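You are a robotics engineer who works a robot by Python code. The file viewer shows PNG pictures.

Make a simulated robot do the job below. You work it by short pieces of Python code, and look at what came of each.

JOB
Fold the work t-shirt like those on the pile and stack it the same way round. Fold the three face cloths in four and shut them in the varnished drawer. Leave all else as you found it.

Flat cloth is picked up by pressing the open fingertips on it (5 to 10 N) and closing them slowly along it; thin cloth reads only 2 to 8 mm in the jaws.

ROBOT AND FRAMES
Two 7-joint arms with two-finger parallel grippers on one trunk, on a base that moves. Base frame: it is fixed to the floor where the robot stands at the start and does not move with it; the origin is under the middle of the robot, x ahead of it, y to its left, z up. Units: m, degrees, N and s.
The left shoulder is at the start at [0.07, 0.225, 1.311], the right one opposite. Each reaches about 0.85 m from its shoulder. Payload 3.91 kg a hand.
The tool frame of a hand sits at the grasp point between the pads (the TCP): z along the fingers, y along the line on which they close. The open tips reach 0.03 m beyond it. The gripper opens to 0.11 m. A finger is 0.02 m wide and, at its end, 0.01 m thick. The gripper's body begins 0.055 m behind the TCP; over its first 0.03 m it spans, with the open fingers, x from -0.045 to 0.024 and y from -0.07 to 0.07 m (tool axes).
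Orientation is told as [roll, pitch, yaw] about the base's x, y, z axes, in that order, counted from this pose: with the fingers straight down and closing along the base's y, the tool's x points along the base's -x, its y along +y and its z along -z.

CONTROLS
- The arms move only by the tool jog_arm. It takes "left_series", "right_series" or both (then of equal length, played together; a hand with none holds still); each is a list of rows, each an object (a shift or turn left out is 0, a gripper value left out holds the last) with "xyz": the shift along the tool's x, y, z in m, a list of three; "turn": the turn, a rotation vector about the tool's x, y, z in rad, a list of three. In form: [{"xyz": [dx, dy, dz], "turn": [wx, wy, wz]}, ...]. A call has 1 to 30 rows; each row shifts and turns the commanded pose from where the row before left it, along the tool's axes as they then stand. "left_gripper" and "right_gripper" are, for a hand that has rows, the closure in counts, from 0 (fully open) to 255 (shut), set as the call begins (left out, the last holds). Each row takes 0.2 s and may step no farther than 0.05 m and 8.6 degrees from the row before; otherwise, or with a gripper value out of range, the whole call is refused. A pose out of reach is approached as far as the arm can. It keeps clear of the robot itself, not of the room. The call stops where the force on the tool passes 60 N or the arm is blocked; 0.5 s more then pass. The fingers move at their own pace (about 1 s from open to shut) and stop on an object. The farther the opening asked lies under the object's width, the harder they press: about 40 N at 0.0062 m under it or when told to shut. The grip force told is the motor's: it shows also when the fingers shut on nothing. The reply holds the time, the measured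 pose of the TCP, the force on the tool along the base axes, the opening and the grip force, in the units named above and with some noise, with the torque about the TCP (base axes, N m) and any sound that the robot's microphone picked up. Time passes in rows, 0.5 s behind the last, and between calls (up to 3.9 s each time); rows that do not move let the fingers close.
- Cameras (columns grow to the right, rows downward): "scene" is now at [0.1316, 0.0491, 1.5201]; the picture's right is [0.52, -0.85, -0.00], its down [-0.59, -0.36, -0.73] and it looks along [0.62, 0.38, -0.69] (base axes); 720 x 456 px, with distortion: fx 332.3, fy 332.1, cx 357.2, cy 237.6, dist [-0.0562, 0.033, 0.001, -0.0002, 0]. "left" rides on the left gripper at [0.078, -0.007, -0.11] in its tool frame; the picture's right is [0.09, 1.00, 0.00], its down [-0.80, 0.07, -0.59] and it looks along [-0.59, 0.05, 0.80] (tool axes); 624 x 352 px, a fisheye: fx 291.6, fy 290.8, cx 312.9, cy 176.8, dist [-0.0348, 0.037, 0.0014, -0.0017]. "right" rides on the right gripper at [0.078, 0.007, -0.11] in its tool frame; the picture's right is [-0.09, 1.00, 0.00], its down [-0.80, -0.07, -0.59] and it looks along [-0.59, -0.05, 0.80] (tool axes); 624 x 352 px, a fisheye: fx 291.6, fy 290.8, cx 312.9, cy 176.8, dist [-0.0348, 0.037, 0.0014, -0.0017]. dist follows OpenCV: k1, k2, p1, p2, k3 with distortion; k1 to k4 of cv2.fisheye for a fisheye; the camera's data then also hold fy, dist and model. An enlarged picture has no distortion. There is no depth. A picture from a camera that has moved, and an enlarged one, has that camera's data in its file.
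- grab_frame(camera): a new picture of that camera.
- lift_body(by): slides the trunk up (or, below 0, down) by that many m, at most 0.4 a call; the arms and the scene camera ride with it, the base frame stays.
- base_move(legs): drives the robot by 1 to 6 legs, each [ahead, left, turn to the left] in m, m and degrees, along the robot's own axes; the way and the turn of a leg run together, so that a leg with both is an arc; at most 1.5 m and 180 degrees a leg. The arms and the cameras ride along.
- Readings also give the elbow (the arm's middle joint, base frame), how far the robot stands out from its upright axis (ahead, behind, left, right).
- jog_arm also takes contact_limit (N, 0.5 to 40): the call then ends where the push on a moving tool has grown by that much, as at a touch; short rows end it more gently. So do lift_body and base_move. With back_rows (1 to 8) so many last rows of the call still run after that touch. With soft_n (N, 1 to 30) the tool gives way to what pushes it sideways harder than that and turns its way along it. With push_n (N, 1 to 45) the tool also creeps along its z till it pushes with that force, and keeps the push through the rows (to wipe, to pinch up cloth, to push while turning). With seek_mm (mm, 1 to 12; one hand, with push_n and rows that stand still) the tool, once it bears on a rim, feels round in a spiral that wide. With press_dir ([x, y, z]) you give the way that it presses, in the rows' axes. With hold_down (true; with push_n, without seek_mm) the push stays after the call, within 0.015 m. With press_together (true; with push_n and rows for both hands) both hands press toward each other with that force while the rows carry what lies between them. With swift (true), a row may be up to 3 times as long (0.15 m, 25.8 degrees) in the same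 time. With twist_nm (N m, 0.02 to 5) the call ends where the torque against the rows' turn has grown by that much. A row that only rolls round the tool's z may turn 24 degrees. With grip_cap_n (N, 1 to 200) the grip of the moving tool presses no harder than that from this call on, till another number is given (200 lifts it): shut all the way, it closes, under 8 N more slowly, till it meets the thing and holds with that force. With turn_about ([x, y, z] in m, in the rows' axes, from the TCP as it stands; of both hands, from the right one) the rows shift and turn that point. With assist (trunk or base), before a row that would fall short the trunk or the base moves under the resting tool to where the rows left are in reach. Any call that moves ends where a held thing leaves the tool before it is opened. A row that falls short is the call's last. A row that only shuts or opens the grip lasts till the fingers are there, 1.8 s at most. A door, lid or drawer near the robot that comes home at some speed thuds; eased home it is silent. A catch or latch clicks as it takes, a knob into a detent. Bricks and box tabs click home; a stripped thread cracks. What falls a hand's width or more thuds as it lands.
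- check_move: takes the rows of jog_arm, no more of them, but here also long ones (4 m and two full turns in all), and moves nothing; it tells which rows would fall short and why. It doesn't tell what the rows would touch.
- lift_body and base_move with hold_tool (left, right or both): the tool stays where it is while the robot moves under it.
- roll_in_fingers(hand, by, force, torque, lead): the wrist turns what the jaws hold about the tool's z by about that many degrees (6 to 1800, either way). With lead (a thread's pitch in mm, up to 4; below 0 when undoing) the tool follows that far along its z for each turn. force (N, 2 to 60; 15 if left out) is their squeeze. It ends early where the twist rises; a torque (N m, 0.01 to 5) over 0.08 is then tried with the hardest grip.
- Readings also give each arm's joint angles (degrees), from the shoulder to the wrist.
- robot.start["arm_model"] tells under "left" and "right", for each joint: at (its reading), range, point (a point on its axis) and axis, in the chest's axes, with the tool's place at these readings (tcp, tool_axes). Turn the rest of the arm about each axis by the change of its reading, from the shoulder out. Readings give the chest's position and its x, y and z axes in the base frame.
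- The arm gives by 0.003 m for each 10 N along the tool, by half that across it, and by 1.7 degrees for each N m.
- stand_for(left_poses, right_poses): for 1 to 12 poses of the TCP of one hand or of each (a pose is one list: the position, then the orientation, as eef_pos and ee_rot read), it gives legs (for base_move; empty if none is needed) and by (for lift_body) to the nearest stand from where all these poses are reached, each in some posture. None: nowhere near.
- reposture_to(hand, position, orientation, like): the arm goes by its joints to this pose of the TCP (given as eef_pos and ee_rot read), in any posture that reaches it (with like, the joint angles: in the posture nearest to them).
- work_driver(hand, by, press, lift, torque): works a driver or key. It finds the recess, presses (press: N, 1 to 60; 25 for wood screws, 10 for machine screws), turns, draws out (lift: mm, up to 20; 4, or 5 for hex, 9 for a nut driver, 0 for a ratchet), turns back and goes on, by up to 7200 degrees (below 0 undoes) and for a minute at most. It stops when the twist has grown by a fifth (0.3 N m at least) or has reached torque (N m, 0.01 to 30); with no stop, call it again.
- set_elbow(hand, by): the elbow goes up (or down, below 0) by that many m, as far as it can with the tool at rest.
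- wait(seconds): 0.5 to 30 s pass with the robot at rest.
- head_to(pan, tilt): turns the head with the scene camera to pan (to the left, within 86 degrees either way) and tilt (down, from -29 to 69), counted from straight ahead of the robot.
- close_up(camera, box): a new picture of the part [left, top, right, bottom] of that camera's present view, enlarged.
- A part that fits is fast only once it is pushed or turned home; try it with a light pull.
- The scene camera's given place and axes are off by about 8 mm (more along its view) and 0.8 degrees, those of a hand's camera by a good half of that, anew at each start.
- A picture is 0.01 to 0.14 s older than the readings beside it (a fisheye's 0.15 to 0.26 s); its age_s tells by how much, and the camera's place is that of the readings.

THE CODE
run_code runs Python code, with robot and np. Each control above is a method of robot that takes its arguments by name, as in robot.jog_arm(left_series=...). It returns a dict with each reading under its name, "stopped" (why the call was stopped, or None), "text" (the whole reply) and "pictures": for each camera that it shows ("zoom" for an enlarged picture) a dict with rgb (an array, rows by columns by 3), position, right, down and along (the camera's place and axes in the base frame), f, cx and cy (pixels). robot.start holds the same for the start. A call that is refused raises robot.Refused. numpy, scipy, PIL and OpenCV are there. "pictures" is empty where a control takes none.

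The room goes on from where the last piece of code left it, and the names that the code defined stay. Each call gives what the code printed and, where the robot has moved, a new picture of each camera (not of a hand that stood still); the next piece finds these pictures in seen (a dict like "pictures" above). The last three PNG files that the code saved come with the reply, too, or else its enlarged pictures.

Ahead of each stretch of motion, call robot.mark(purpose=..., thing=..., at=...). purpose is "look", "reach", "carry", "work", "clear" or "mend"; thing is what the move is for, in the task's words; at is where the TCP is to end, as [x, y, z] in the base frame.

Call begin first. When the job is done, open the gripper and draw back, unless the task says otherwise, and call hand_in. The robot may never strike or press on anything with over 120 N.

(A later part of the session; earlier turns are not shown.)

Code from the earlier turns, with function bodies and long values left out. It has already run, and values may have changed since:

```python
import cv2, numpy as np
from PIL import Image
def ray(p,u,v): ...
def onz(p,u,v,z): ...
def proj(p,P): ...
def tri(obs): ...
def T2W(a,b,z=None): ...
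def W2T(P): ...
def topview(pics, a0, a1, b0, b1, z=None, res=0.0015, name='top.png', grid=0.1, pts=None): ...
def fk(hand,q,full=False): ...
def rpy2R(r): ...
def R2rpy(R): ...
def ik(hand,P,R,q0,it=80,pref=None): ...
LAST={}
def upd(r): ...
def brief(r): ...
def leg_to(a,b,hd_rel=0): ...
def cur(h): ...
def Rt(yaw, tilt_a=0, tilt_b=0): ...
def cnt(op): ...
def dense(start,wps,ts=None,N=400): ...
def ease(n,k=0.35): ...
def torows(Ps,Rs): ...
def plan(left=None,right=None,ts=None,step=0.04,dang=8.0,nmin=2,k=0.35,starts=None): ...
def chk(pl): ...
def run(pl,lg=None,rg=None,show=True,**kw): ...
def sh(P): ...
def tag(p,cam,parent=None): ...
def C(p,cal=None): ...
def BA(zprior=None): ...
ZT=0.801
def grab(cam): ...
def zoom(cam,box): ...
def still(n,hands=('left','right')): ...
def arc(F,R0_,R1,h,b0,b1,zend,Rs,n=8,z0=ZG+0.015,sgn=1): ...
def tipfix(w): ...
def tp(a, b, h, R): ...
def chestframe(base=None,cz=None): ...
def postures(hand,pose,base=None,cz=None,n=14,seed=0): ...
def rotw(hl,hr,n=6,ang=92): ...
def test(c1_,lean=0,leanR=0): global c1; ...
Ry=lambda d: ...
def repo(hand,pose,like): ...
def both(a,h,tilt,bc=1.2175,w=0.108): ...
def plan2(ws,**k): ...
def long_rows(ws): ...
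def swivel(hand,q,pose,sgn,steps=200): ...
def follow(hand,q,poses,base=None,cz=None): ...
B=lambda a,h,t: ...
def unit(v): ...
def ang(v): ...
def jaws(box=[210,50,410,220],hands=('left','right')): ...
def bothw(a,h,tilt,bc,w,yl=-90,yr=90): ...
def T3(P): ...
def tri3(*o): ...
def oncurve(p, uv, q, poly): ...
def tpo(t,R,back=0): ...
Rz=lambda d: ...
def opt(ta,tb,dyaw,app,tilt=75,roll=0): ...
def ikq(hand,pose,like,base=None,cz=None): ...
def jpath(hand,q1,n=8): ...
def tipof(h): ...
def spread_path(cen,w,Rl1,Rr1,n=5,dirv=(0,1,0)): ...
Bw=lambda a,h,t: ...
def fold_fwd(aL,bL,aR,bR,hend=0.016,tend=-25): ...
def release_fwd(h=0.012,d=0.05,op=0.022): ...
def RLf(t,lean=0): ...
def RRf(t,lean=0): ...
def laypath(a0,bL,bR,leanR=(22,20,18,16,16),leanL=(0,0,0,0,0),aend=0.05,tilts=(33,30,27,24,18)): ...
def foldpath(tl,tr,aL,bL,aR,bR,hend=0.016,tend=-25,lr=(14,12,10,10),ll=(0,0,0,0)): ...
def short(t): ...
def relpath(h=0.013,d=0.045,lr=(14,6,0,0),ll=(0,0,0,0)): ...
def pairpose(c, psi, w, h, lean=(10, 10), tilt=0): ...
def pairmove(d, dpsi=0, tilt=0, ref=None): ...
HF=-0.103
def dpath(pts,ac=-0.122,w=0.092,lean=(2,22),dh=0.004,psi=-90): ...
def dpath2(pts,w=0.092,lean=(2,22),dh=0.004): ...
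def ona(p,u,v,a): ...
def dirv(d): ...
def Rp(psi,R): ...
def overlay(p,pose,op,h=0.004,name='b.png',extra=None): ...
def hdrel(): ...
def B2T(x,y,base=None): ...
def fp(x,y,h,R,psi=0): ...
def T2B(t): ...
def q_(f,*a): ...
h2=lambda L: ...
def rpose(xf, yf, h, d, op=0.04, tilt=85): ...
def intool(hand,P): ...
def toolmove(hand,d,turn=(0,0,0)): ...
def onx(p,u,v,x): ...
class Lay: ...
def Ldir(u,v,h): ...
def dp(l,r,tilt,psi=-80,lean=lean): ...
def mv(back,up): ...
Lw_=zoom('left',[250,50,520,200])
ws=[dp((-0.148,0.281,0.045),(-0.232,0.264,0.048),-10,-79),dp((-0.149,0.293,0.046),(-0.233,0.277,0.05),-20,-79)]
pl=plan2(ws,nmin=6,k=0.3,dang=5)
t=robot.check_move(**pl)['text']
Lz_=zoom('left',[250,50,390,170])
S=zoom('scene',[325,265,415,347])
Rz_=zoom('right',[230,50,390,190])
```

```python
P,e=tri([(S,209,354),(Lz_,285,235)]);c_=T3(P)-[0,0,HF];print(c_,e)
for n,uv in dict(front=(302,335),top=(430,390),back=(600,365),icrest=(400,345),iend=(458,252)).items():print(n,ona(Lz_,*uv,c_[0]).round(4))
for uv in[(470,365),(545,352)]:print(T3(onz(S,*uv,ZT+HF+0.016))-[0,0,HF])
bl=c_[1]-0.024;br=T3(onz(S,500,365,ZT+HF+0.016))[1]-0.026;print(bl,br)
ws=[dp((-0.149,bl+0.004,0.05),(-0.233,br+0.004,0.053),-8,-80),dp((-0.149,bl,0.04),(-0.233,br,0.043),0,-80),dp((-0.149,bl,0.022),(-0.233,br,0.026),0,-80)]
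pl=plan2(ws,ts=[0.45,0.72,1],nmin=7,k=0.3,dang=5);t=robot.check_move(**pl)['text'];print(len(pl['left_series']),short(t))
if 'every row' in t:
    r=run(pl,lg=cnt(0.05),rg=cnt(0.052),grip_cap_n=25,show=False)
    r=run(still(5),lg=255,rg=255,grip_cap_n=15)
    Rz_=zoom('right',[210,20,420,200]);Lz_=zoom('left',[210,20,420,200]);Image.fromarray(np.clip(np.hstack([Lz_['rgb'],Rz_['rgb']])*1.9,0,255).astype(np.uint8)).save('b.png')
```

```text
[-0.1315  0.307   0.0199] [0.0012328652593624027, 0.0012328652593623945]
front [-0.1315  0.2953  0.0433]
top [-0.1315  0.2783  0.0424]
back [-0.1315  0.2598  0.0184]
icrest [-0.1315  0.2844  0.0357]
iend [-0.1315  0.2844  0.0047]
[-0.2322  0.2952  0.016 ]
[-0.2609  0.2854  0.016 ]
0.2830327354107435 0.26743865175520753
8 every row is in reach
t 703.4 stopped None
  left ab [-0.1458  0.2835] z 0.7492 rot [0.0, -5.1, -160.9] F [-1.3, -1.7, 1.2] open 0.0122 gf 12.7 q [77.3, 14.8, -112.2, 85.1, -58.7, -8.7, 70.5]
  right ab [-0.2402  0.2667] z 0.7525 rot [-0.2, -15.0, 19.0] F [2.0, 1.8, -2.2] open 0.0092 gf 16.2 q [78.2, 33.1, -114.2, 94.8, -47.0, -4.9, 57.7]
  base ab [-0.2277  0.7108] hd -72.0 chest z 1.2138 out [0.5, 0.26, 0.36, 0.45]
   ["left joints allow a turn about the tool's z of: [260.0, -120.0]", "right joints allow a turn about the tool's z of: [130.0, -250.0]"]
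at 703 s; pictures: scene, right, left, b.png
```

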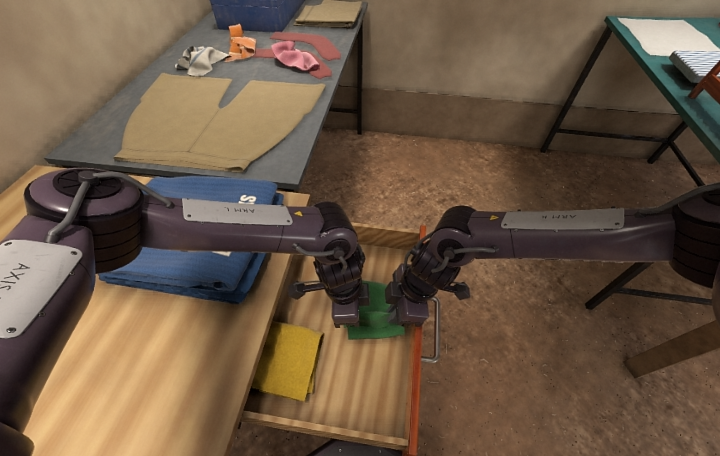

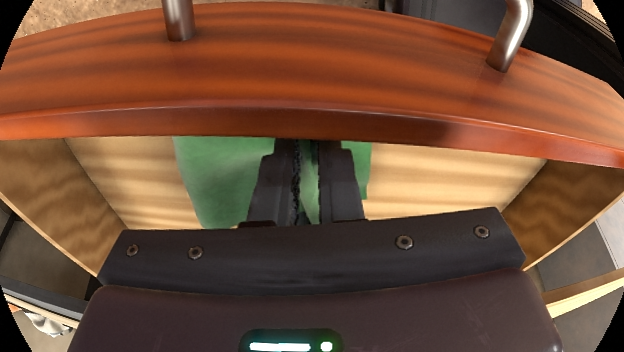

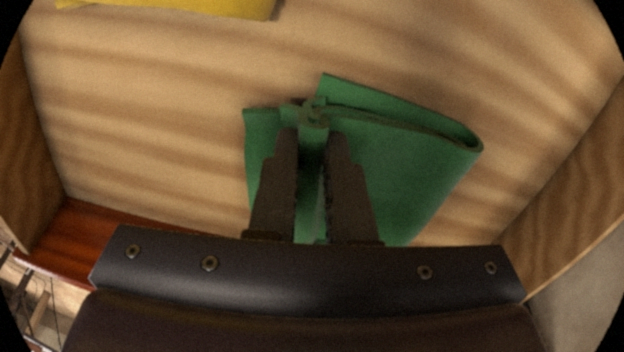

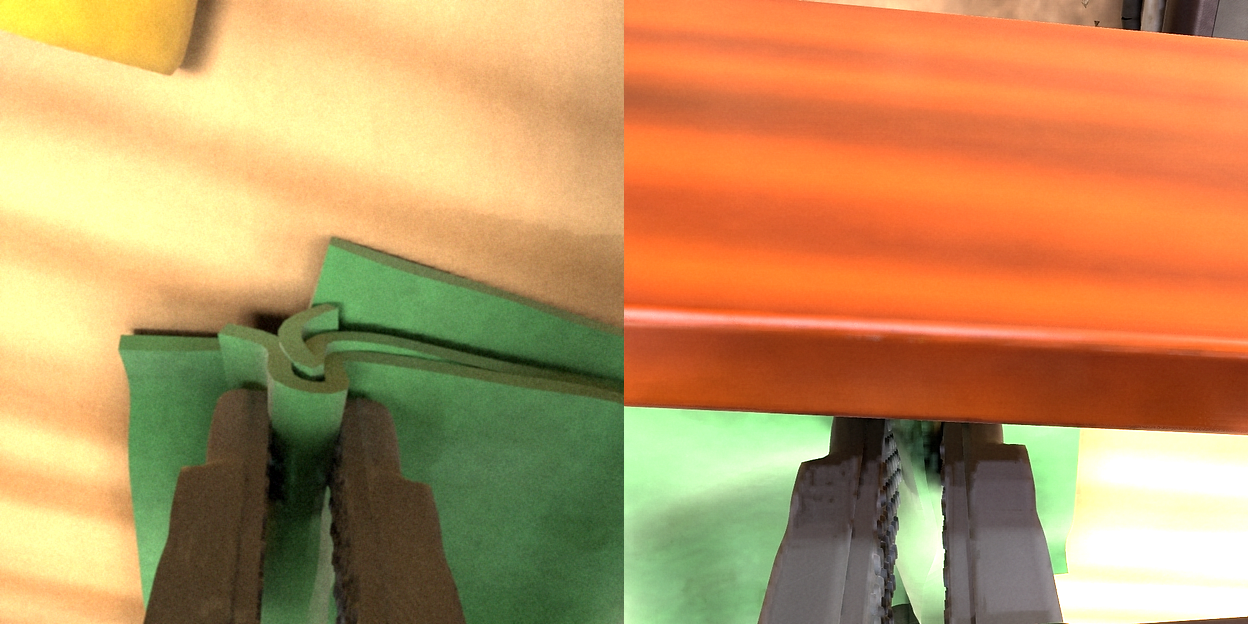

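```python
ws=[dp((-0.148,bl,0.042),(-0.232,br,0.046),-10,-80),dp((-0.147,bl+0.008,0.052),(-0.231,br+0.008,0.054),-24,-80)]
pl=plan2(ws,nmin=6,k=0.3,dang=5);t=robot.check_move(**pl)['text'];print(len(pl['left_series']),short(t))
if 'every row' in t:
    r=run(pl)
    Rz_=zoom('right',[210,20,420,200]);Lz_=zoom('left',[210,20,420,200]);Image.fromarray(np.clip(np.hstack([Lz_['rgb'],Rz_['rgb']])*1.9,0,255).astype(np.uint8)).save('b.png')
    S=zoom('scene',[325,265,415,347]);Image.fromarray(np.clip(S['rgb']*1.7,0,255).astype(np.uint8)).save('a.png')
```

```text
7 every row is in reach
t 705.3 stopped None
  left ab [-0.1432  0.2793] z 0.7776 rot [-24.0, -4.4, -158.9] F [-1.8, -0.1, 0.3] open 0.0122 gf 12.0 q [79.8, 5.1, -113.5, 62.5, -71.3, 24.8, 60.1]
  right ab [-0.2367  0.2625] z 0.7788 rot [24.5, -13.6, 13.1] F [2.4, 2.1, -3.4] open 0.0089 gf 14.7 q [79.8, 21.7, -112.2, 73.5, -64.6, 25.6, 54.9]
  base ab [-0.2277  0.7108] hd -72.0 chest z 1.2141 out [0.58, 0.26, 0.31, 0.4]
   ["left joints allow a turn about the tool's z of: [260.0, -120.0]", "right joints allow a turn about the tool's z of: [130.0, -250.0]"]
at 705 s; pictures: scene, right, left, b.png, a.png
```

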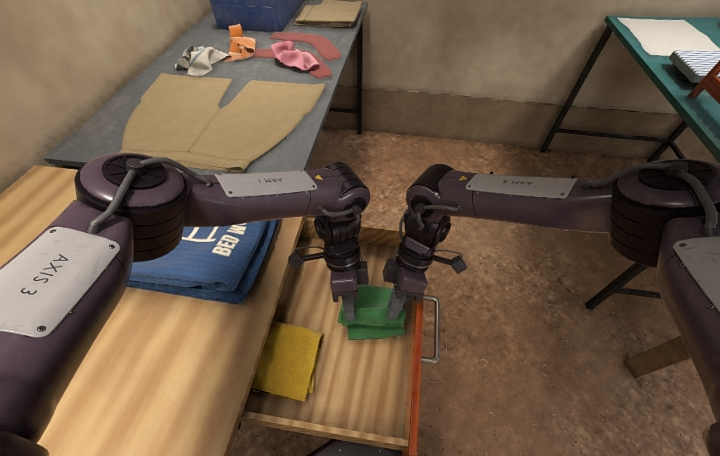

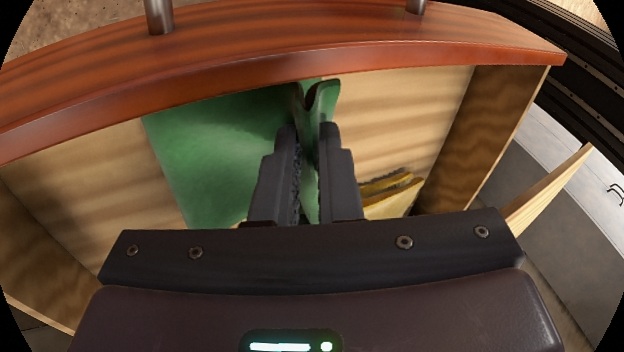

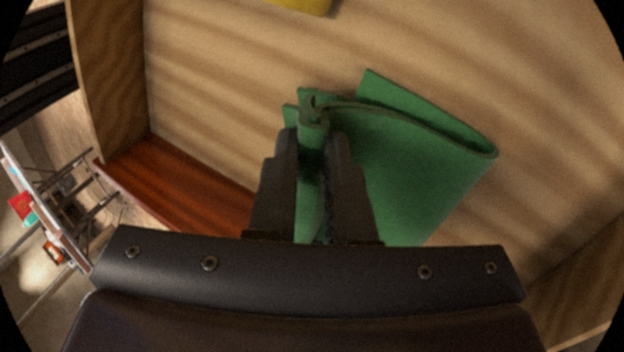

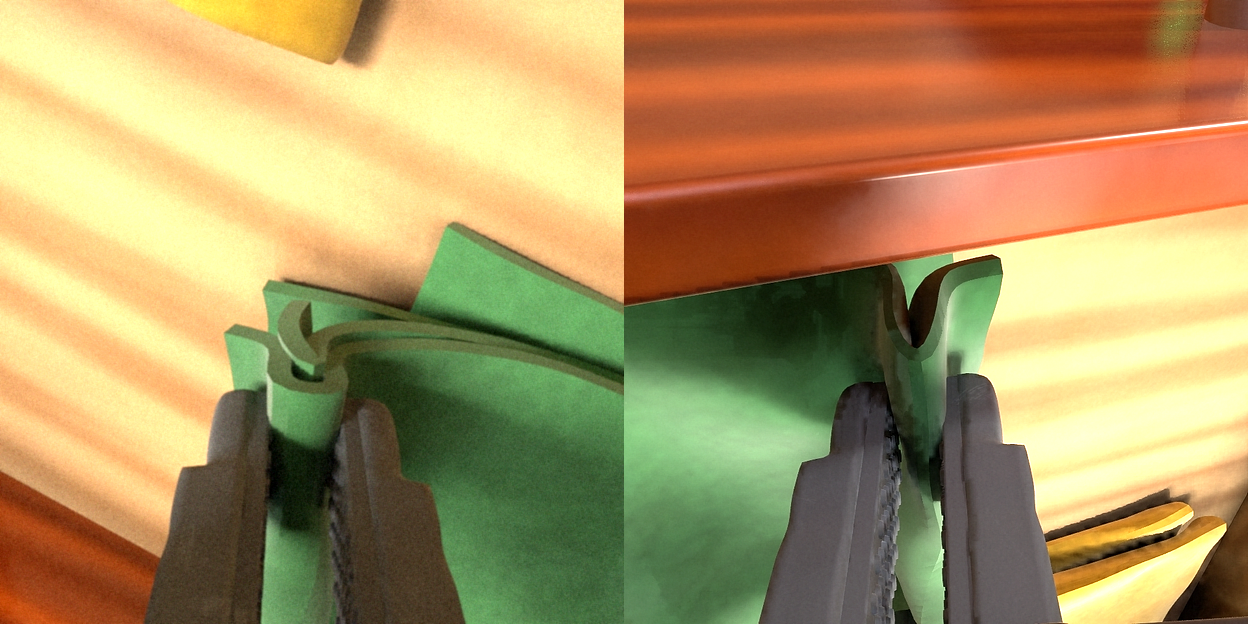

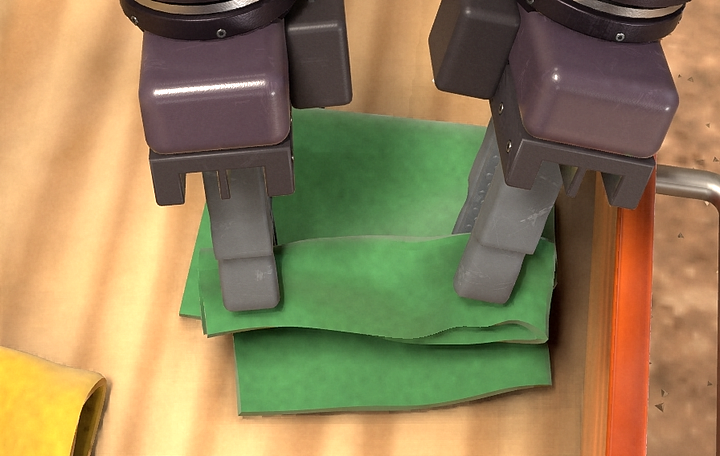

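```python
ws=[dp((-0.149,0.301,0.042),(-0.232,0.284,0.046),-24,-80),dp((-0.15,0.304,0.026),(-0.233,0.287,0.031),-22,-80),dp((-0.149,0.295,0.019),(-0.232,0.279,0.023),-10,-80),dp((-0.148,0.286,0.016),(-0.231,0.271,0.019),0,-80)]
pl=plan2(ws,ts=[0.28,0.52,0.77,1],nmin=12,k=0.2,dang=4);t=robot.check_move(**pl)['text'];print(len(pl['left_series']),short(t))
if 'every row' in t:
    r=run(pl,show=False)
    Lz0=zoom('left',[210,20,420,200])
    ws=[dp((-0.147,0.279,0.017),(-0.23,0.264,0.02),0,-80),dp((-0.147,0.281,0.05),(-0.23,0.266,0.053),0,-80)]
    r=run(plan2(ws,ts=[0.5,1],nmin=6,k=0.3),lg=cnt(0.034),rg=cnt(0.032),grip_cap_n=25)
    Lz_=zoom('left',[210,20,420,200]);Image.fromarray(np.clip(np.hstack([Lz0['rgb'],Lz_['rgb']])*1.9,0,255).astype(np.uint8)).save('b.png')
    S=zoom('scene',[325,265,415,347]);Image.fromarray(np.clip(S['rgb']*1.7,0,255).astype(np.uint8)).save('a.png')
```

```text
14 every row is in reach
t 710.2 stopped None
  left ab [-0.1443  0.2817] z 0.7777 rot [0.1, -5.1, -161.1] F [-0.3, -1.2, -0.1] open 0.0343 gf 0.1 q [81.9, 15.6, -112.9, 89.0, -59.8, -6.3, 73.5]
  right ab [-0.238   0.2636] z 0.7791 rot [-0.1, -14.8, 18.8] F [0.5, 1.6, -1.9] open 0.0317 gf 0.1 q [81.0, 33.9, -112.8, 97.3, -50.1, -3.9, 60.0]
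  base ab [-0.2277  0.7108] hd -72.0 chest z 1.2145 out [0.5, 0.26, 0.36, 0.45]
   ["left joints allow a turn about the tool's z of: [260.0, -110.0]", "right joints allow a turn about the tool's z of: [120.0, -250.0]"]
at 711 s; pictures: scene, right, left, b.png, a.png
```

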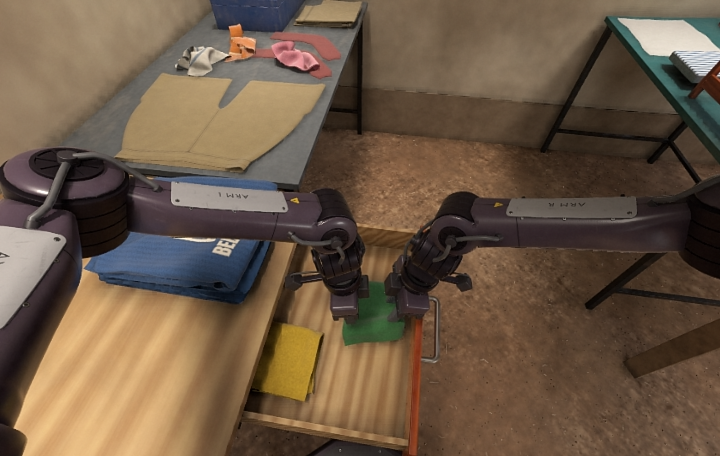

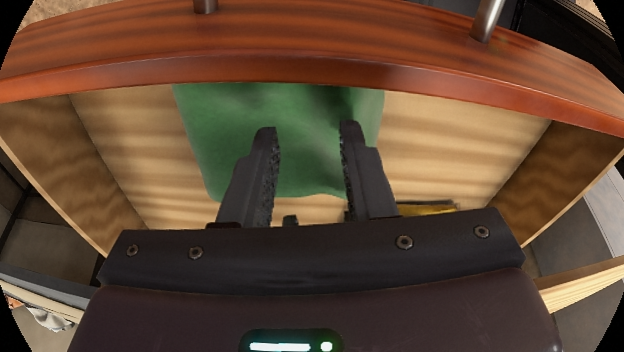

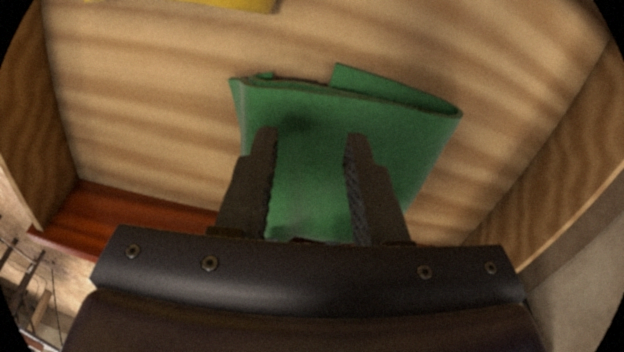

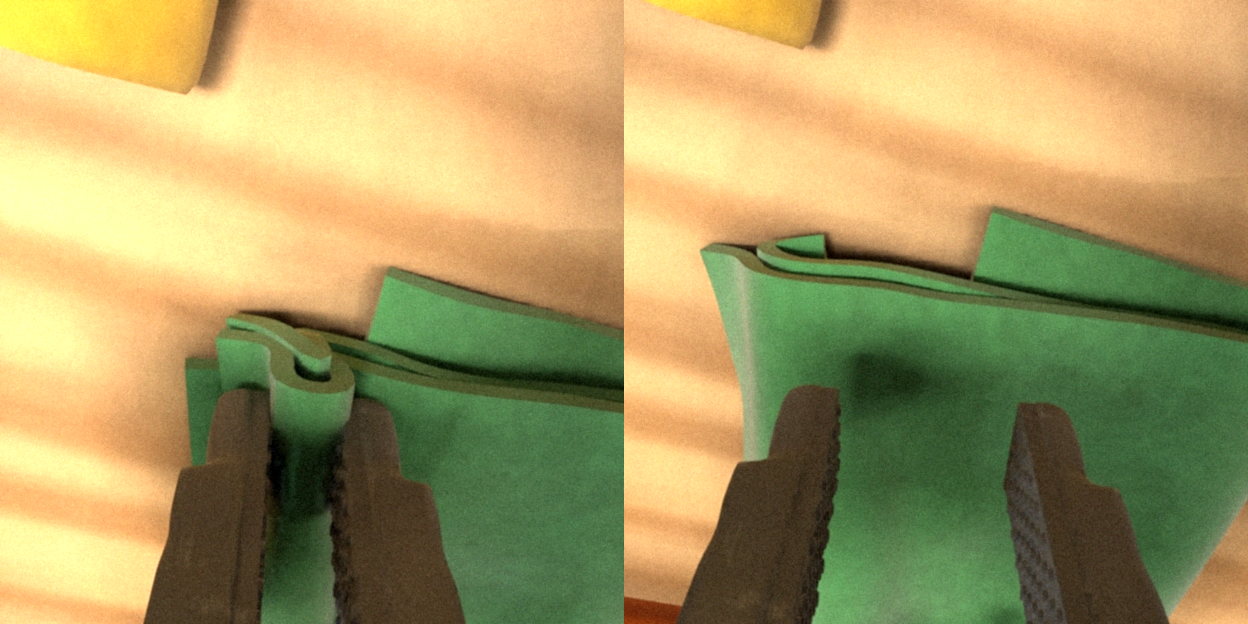

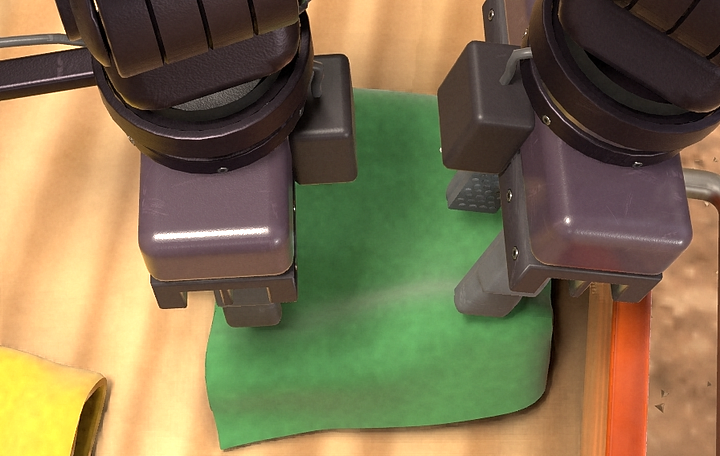

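```python
Sg=grab('scene');HLg=grab('left');HRg=grab('right')
uv=proj(Sg,np.array([T2W(a,b,ZT+HF) for a in(-0.28,0.066) for b in(0.063,0.5)]));print(uv)
Image.fromarray(Sg['rgb']).save('a.png')
Image.fromarray(np.vstack([HLg['rgb'],HRg['rgb']])).save('b.png')
topview([Sg],-0.32,0.1,0.04,0.52,z=ZT+HF+0.01,res=0.0007,grid=0.05,name='c.png');
print(tipof('left'),tipof('right'))
```

```text
[[416.18   251.0565]
 [404.1897 442.5162]
 [287.8129 235.0696]
 [226.3379 410.3984]]
[-0.1469  0.2812 -0.0532] [-0.2304  0.2648 -0.0509]
at 711 s; pictures: a.png, b.png, c.png
```

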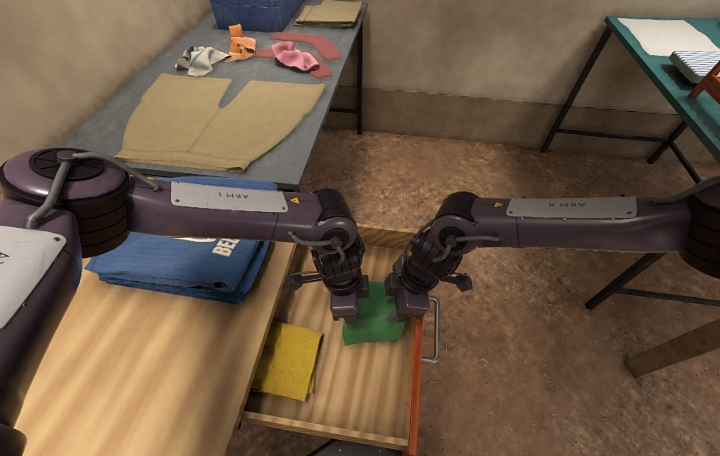

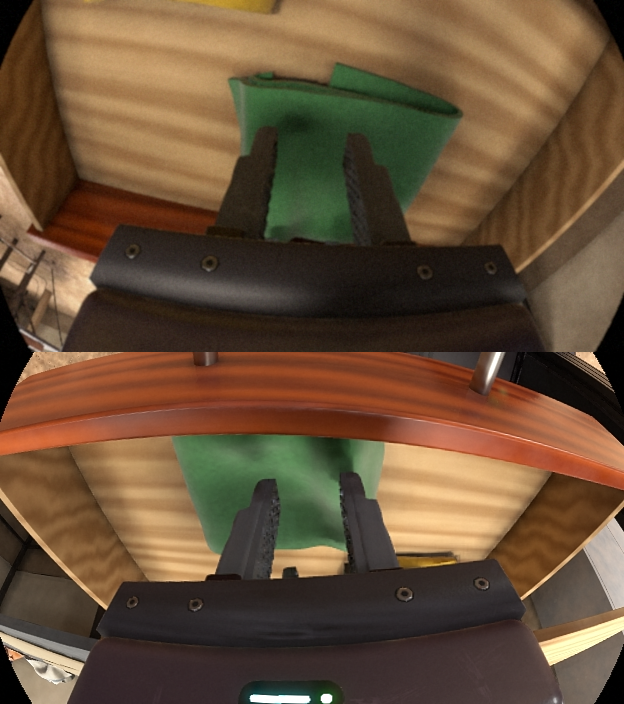

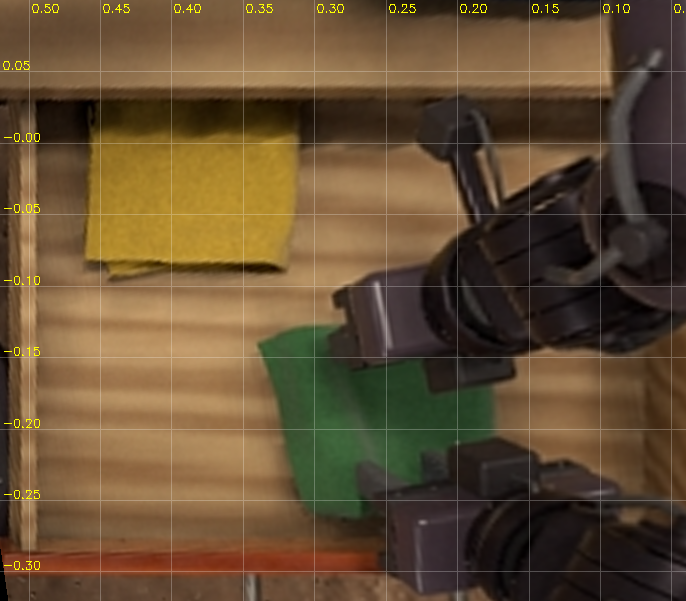

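```python
Zl=zoom('left',[210,40,480,190]);Image.fromarray(Zl['rgb']).save('a.png')
Zs=zoom('scene',[320,270,430,360]);Image.fromarray(Zs['rgb']).save('b.png')
Zr=zoom('right',[160,70,420,230]);Image.fromarray(Zr['rgb']).save('c.png')
```

```text
at 711 s; pictures: a.png, b.png, c.png
```

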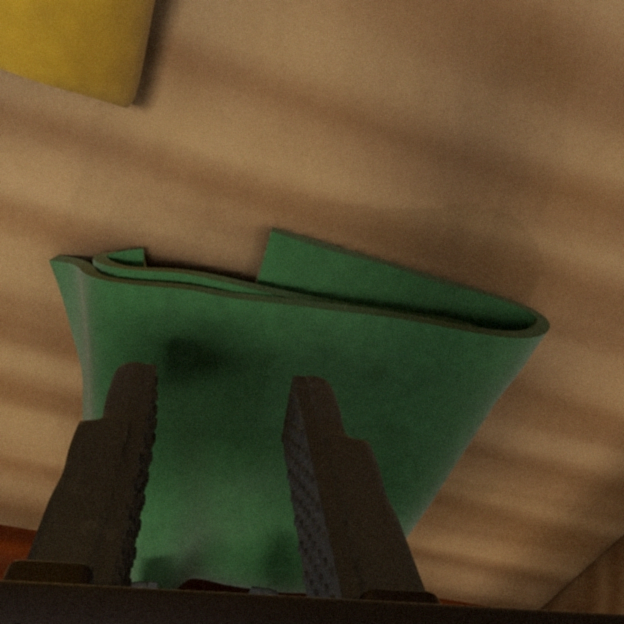

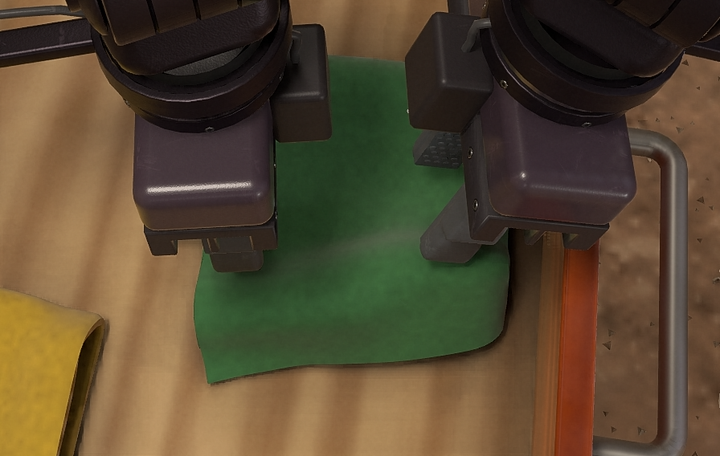

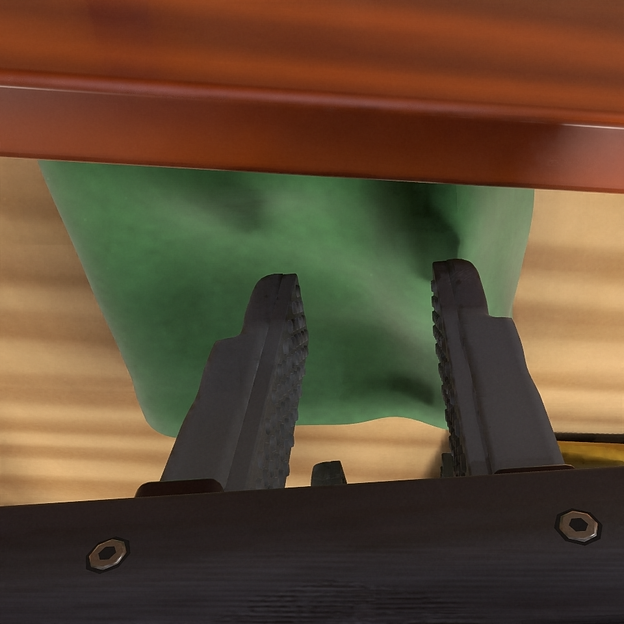

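```python
zf=ZT+HF
print('bottom outer corner',T3(onz(Zl,273,230,zf+0.003)))
print('fold at open side',T3(onz(Zl,548,325,zf+0.012)),T3(onz(Zl,548,325,zf+0.02)))
print('bottom inner corner',T3(onz(Zl,143,248,zf+0.005)))
P=tri3((Zl,52,260),(Zs,208,384))
for uv in [(55,262),(80,258),(130,278),(250,295),(400,318),(500,335)]: print(uv,T3(onz(Zl,*uv,zf+0.015)),T3(onz(Zl,*uv,zf+0.025)))
for uv in [(208,384),(193,310),(320,365),(480,352),(505,325),(510,235),(335,57),(400,63)]: print('S',uv,T3(onz(Zs,*uv,zf+0.012)))
topview([Zl],-0.28,-0.06,0.14,0.38,z=zf+0.012,res=0.0004,grid=0.02,name='a.png');
topview([Zs],-0.28,-0.06,0.14,0.38,z=zf+0.012,res=0.0004,grid=0.02,name='b.png');
```

```text
bottom outer corner [-0.1158  0.2732 -0.1   ]
fold at open side [-0.1181  0.1789 -0.091 ] [-0.1154  0.1849 -0.083 ]
bottom inner corner [-0.1309  0.3105 -0.098 ]
   [-0.1414  0.3384 -0.0987] err [0.0014 0.0014]
(55, 262) [-0.1378  0.3344 -0.088 ] [-0.1332  0.3325 -0.078 ]
(80, 258) [-0.1347  0.3274 -0.088 ] [-0.1302  0.3259 -0.078 ]
(130, 278) [-0.1369  0.3123 -0.088 ] [-0.1322  0.3117 -0.078 ]
(250, 295) [-0.1325  0.2759 -0.088 ] [-0.1281  0.2775 -0.078 ]
(400, 318) [-0.1273  0.2278 -0.088 ] [-0.1233  0.2324 -0.078 ]
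(500, 335) [-0.1243  0.1939 -0.088 ] [-0.1204  0.2006 -0.078 ]
S (208, 384) [-0.1412  0.342  -0.091 ]
S (193, 310) [-0.1292  0.3113 -0.091 ]
S (320, 365) [-0.1868  0.3268 -0.091 ]
S (480, 352) [-0.2534  0.3108 -0.091 ]
S (505, 325) [-0.2632  0.2973 -0.091 ]
S (510, 235) [-0.2625  0.2557 -0.091 ]
S (335, 57) [-0.1737  0.1777 -0.091 ]
S (400, 63) [-0.2048  0.1762 -0.091 ]
at 711 s; pictures: a.png, b.png
```

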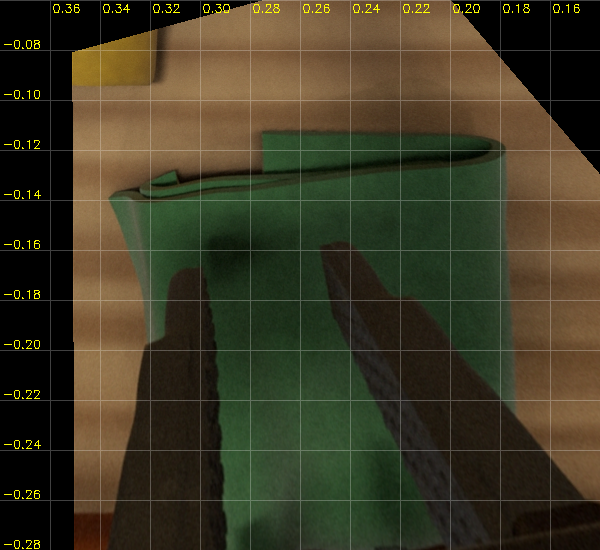

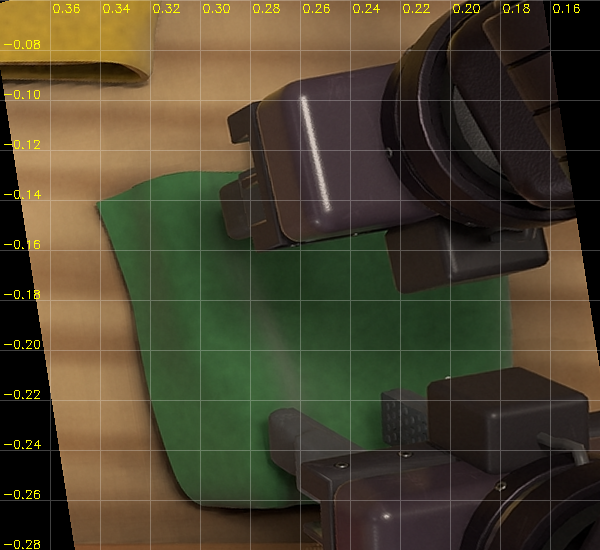

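```python
w1=pairmove((0,-0.033,-0.028))
w2=pairmove((0,-0.033,-0.038))
w3=pairmove((0.003,-0.118,-0.038))
print(short(robot.check_move(**long_rows([w1,w2,w3]))['text']))
for w in (w1,w3): print([T3(P+R[:,2]*0.03)-[0,0,HF] for P,R in w])
```

```text
every row is in reach
[array([-0.1469,  0.2482,  0.0218]), array([-0.2304,  0.2318,  0.0241])]
[array([-0.1439,  0.1632,  0.0118]), array([-0.2274,  0.1468,  0.0141])]
at 711 s; pictures: scene
```

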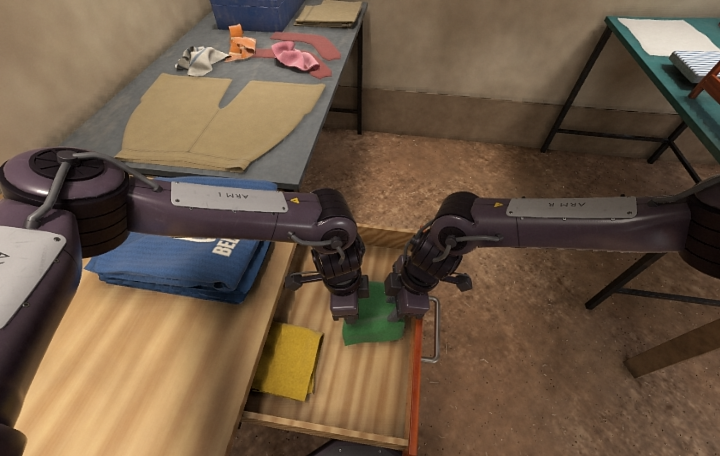

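```python
robot.mark(purpose='reach',thing='green face cloth',at=((w1[0][0]+w1[1][0])/2).round(3).tolist())
w0=pairmove((0,-0.026,-0.01))
r=run(plan2([w0,w1],step=0.015),show=False)
r=run(still(4),push_n=3.5)
print(tipof('left')-[0,0,HF],tipof('right')-[0,0,HF])
```

```text
t 713.2 stopped None
  left ab [-0.1447  0.248 ] z 0.7429 rot [0.1, -5.1, -161.1] F [-1.7, -2.4, -0.8] open 0.0343 gf 0.1 q [78.2, 10.6, -114.3, 75.9, -56.8, -3.5, 66.9]
  right ab [-0.2367  0.2306] z 0.7487 rot [0.0, -14.8, 18.9] F [0.9, 1.7, 0.9] open 0.0317 gf 0.1 q [77.9, 29.8, -113.2, 86.2, -47.9, -0.4, 54.6]
  base ab [-0.2277  0.7108] hd -72.0 chest z 1.2145 out [0.53, 0.26, 0.34, 0.44]
   ["left joints allow a turn about the tool's z of: [260.0, -130.0]", "right joints allow a turn about the tool's z of: [130.0, -170.0]"]
[-0.1473  0.2475  0.015 ] [-0.2292  0.2319  0.0217]
at 713 s; pictures: scene, right, left
```

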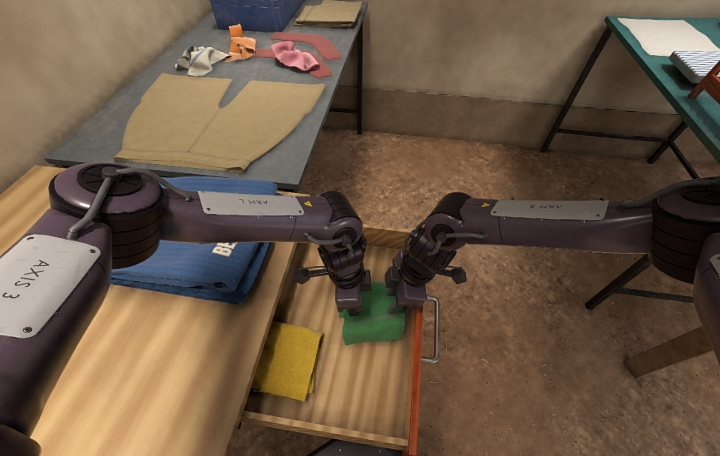

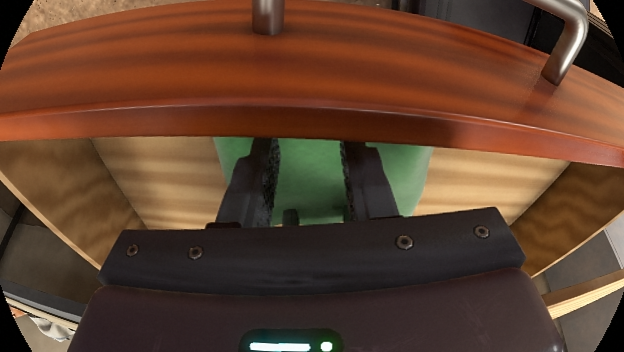

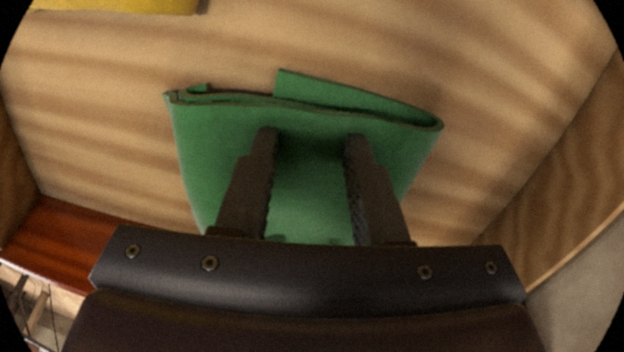

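```python
w3=pairmove((0.003,-0.083,0))
robot.mark(purpose='carry',thing='green face cloth',at=((w3[0][0]+w3[1][0])/2).round(3).tolist())
pl=plan2([w3],step=0.012)
st=still(5)
pl={k:st[k]+pl[k] for k in pl}
r=run(pl,push_n=5)
print(tipof('left')-[0,0,HF],tipof('right')-[0,0,HF])
```

```text
t 716.7 stopped None
  left ab [-0.1427  0.166 ] z 0.737 rot [0.0, -5.1, -161.1] F [-0.5, 0.1, 5.4] open 0.034 gf 0.1 q [76.0, -2.2, -116.0, 46.3, -57.6, 9.3, 54.7]
  right ab [-0.2297  0.149 ] z 0.7373 rot [0.1, -14.9, 18.9] F [0.6, 4.8, 5.1] open 0.0317 gf 0.1 q [76.4, 19.1, -113.0, 61.3, -49.2, 11.8, 45.6]
  base ab [-0.2277  0.7108] hd -72.0 chest z 1.2145 out [0.61, 0.26, 0.29, 0.39]
   ["left joints allow a turn about the tool's z of: [250.0, -210.0]", "right joints allow a turn about the tool's z of: [160.0, -170.0]"]
[-0.1454  0.1656  0.0091] [-0.2221  0.1504  0.0103]
at 717 s; pictures: scene, right, left
```

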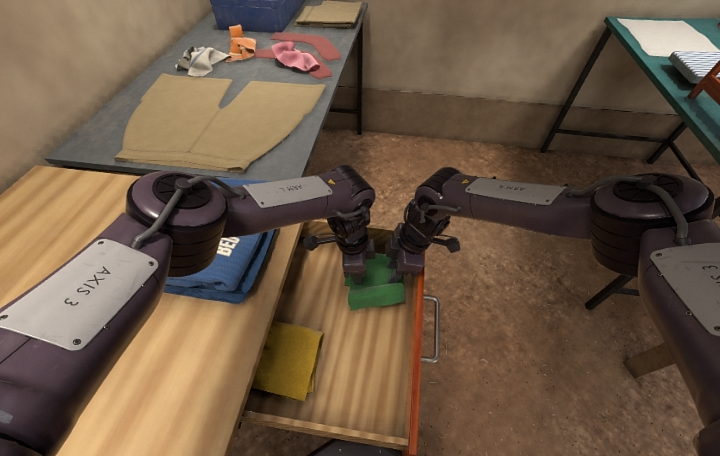

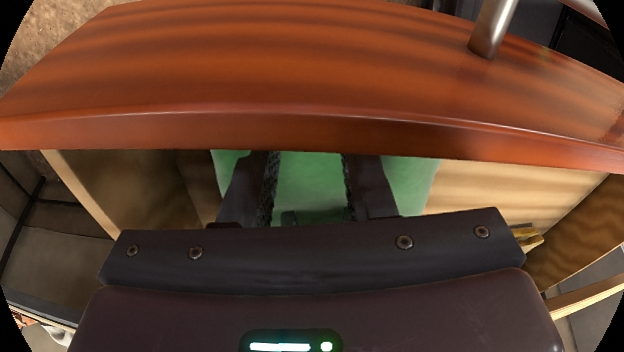

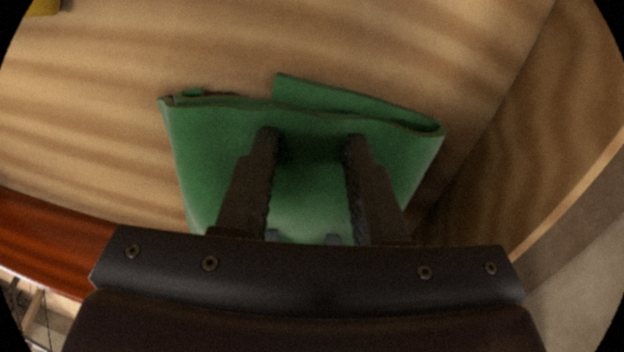

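```python
Sp0=grab('scene')
Zp0=zoom('scene',[235,15,355,91]);Image.fromarray(Zp0['rgb']).save('a.png')
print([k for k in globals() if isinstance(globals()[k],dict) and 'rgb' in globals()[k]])
topview([Sp0],-1.6,0.9,-1.8,0.7,z=0.0,res=0.003,grid=0.2,name='b.png');
topview([Sp0],-1.6,0.9,-1.8,0.7,z=0.76,res=0.003,grid=0.2,name='c.png');
```

```text
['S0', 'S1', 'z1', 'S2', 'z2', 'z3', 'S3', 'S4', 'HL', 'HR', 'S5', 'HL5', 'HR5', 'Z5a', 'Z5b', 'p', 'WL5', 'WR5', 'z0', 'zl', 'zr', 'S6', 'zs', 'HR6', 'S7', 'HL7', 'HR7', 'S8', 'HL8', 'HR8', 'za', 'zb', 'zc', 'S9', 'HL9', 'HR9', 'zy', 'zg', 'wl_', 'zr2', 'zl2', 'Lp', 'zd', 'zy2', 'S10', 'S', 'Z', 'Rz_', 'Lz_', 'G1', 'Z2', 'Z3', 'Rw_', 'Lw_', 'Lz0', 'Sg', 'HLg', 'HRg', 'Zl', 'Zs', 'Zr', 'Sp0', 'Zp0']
at 717 s; pictures: a.png, b.png, c.png
```

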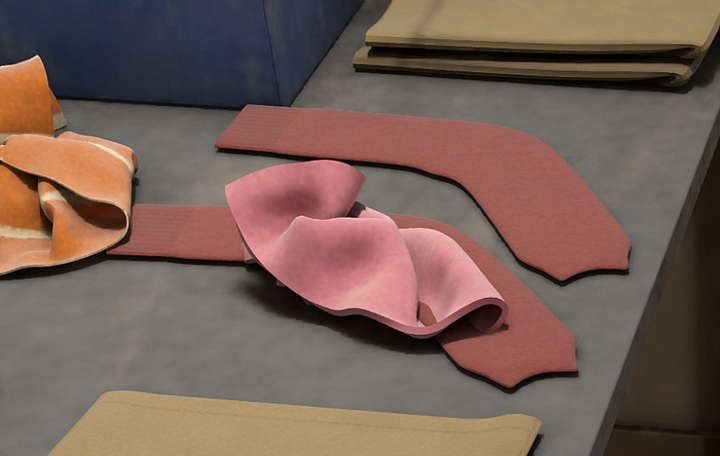

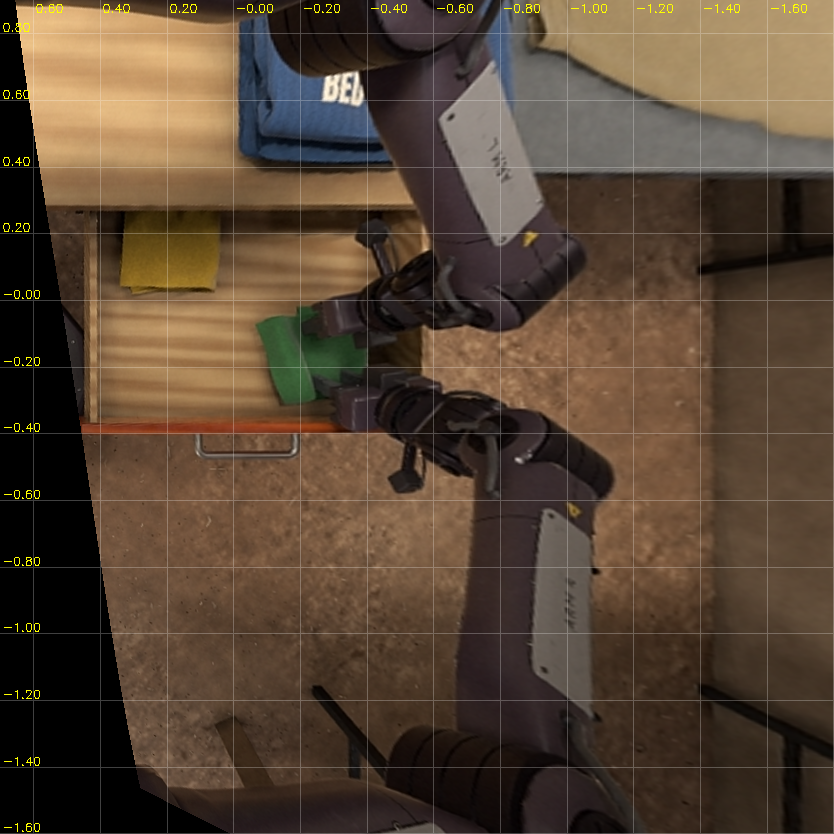

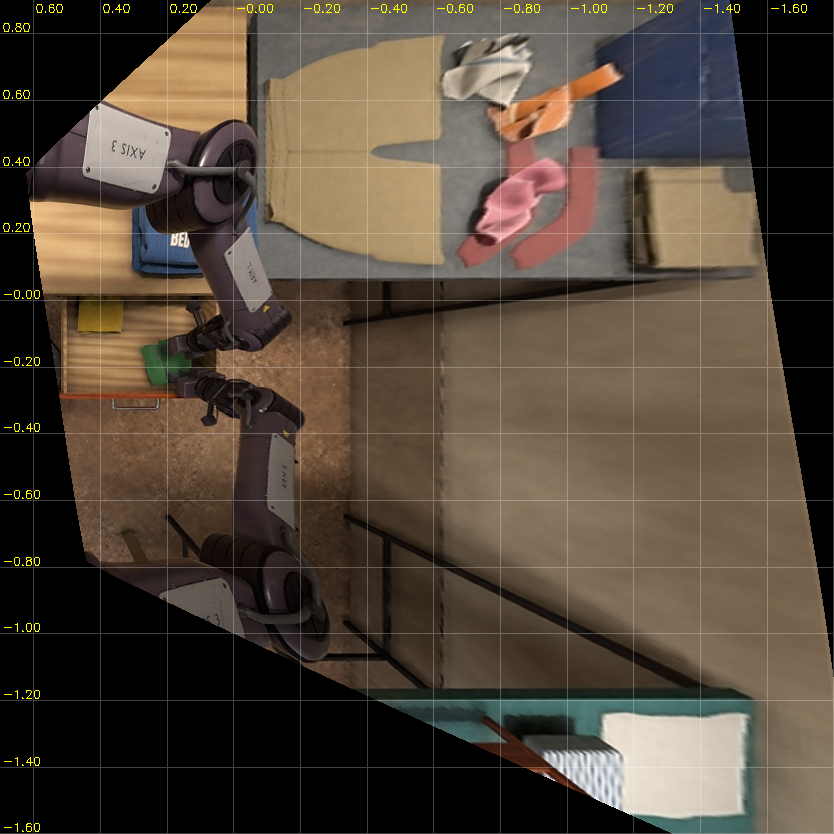

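```python
hd=hdrel()
wl=tp(*B2T(0.36,0.16),0.24,Rp(hd,RLf(15,5)));wr=tp(*B2T(0.34,-0.17),0.24,Rp(hd,RRf(15,5)))
robot.mark(purpose='clear',thing='green face cloth',at=((wl[0]+wr[0])/2).round(3).tolist())
brief(robot.lift_body(by=0.14))
pl=plan2([(wl,wr)],step=0.04);chk(pl)
r=run(pl,lg=cnt(0.036))
```

```text
t 718.9 stopped None
  left ab [-0.1428  0.1643] z 0.8739 rot [0.1, -5.0, -161.1] F [-0.5, -0.5, 0.4] open 0.0343 gf 0.1 q [75.9, -2.1, -116.1, 46.5, -57.2, 9.1, 54.8]
  right ab [-0.2302  0.1477] z 0.8738 rot [0.0, -14.8, 18.9] F [-0.5, 1.1, -2.4] open 0.0317 gf 0.1 q [76.4, 19.2, -113.3, 61.7, -48.8, 11.4, 45.9]
  base ab [-0.2277  0.7108] hd -72.0 chest z 1.354 out [0.61, 0.26, 0.29, 0.39]
11 rows: every row is in reach
t 721.8 stopped None
  left ab [-0.0115  0.3893] z 1.0707 rot [15.2, -4.5, -163.2] F [-0.8, -1.1, -0.7] open 0.0343 gf 0.0 q [101.2, 56.5, -109.4, 140.5, -71.8, -18.3, 80.4]
  right ab [-0.3465  0.3572] z 1.0699 rot [-14.9, -4.6, 19.5] F [-0.4, 1.1, 0.6] open 0.0317 gf 0.1 q [78.3, 61.1, -85.6, 143.9, -84.0, -22.2, 80.2]
  base ab [-0.2277  0.7108] hd -72.0 chest z 1.3562 out [0.39, 0.26, 0.54, 0.54]
   ["left joints allow a turn about the tool's z of: [250.0, -90.0]", "right joints allow a turn about the tool's z of: [90.0, -250.0]"]
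at 722 s; pictures: scene, right, left
```

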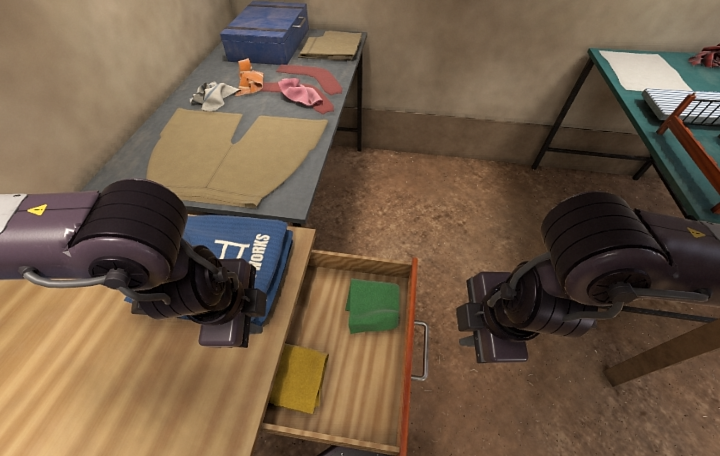

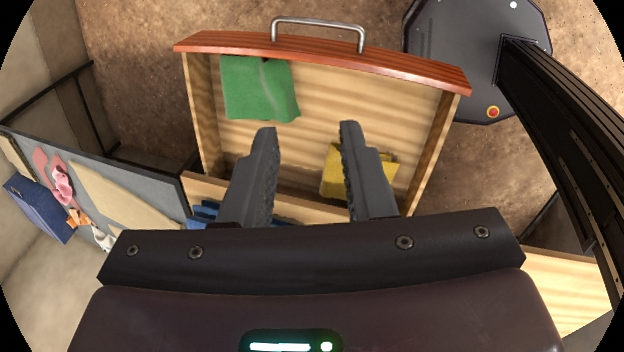

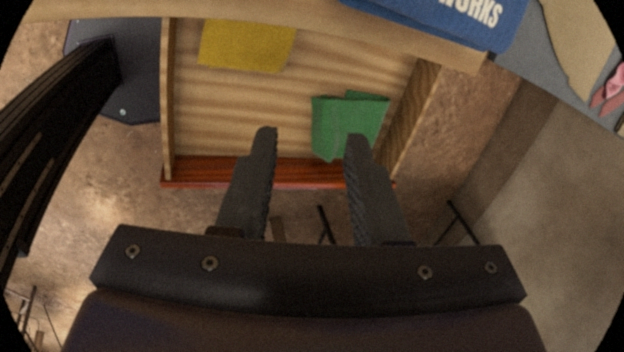

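```python
Sp1=grab('scene')
Zg1=zoom('scene',[325,265,445,341]);Image.fromarray(Zg1['rgb']).save('a.png')
Zg2=zoom('right',[205,35,315,135]);Image.fromarray(Zg2['rgb']).save('b.png')
Zp1=zoom('scene',[245,50,365,126]);Image.fromarray(Zp1['rgb']).save('c.png')
print(LAST['left_elbow'],LAST['right_elbow'])
```

```text
[0.948, 0.922, 1.385] [0.046, 0.646, 1.325]
at 722 s; pictures: a.png, b.png, c.png
```

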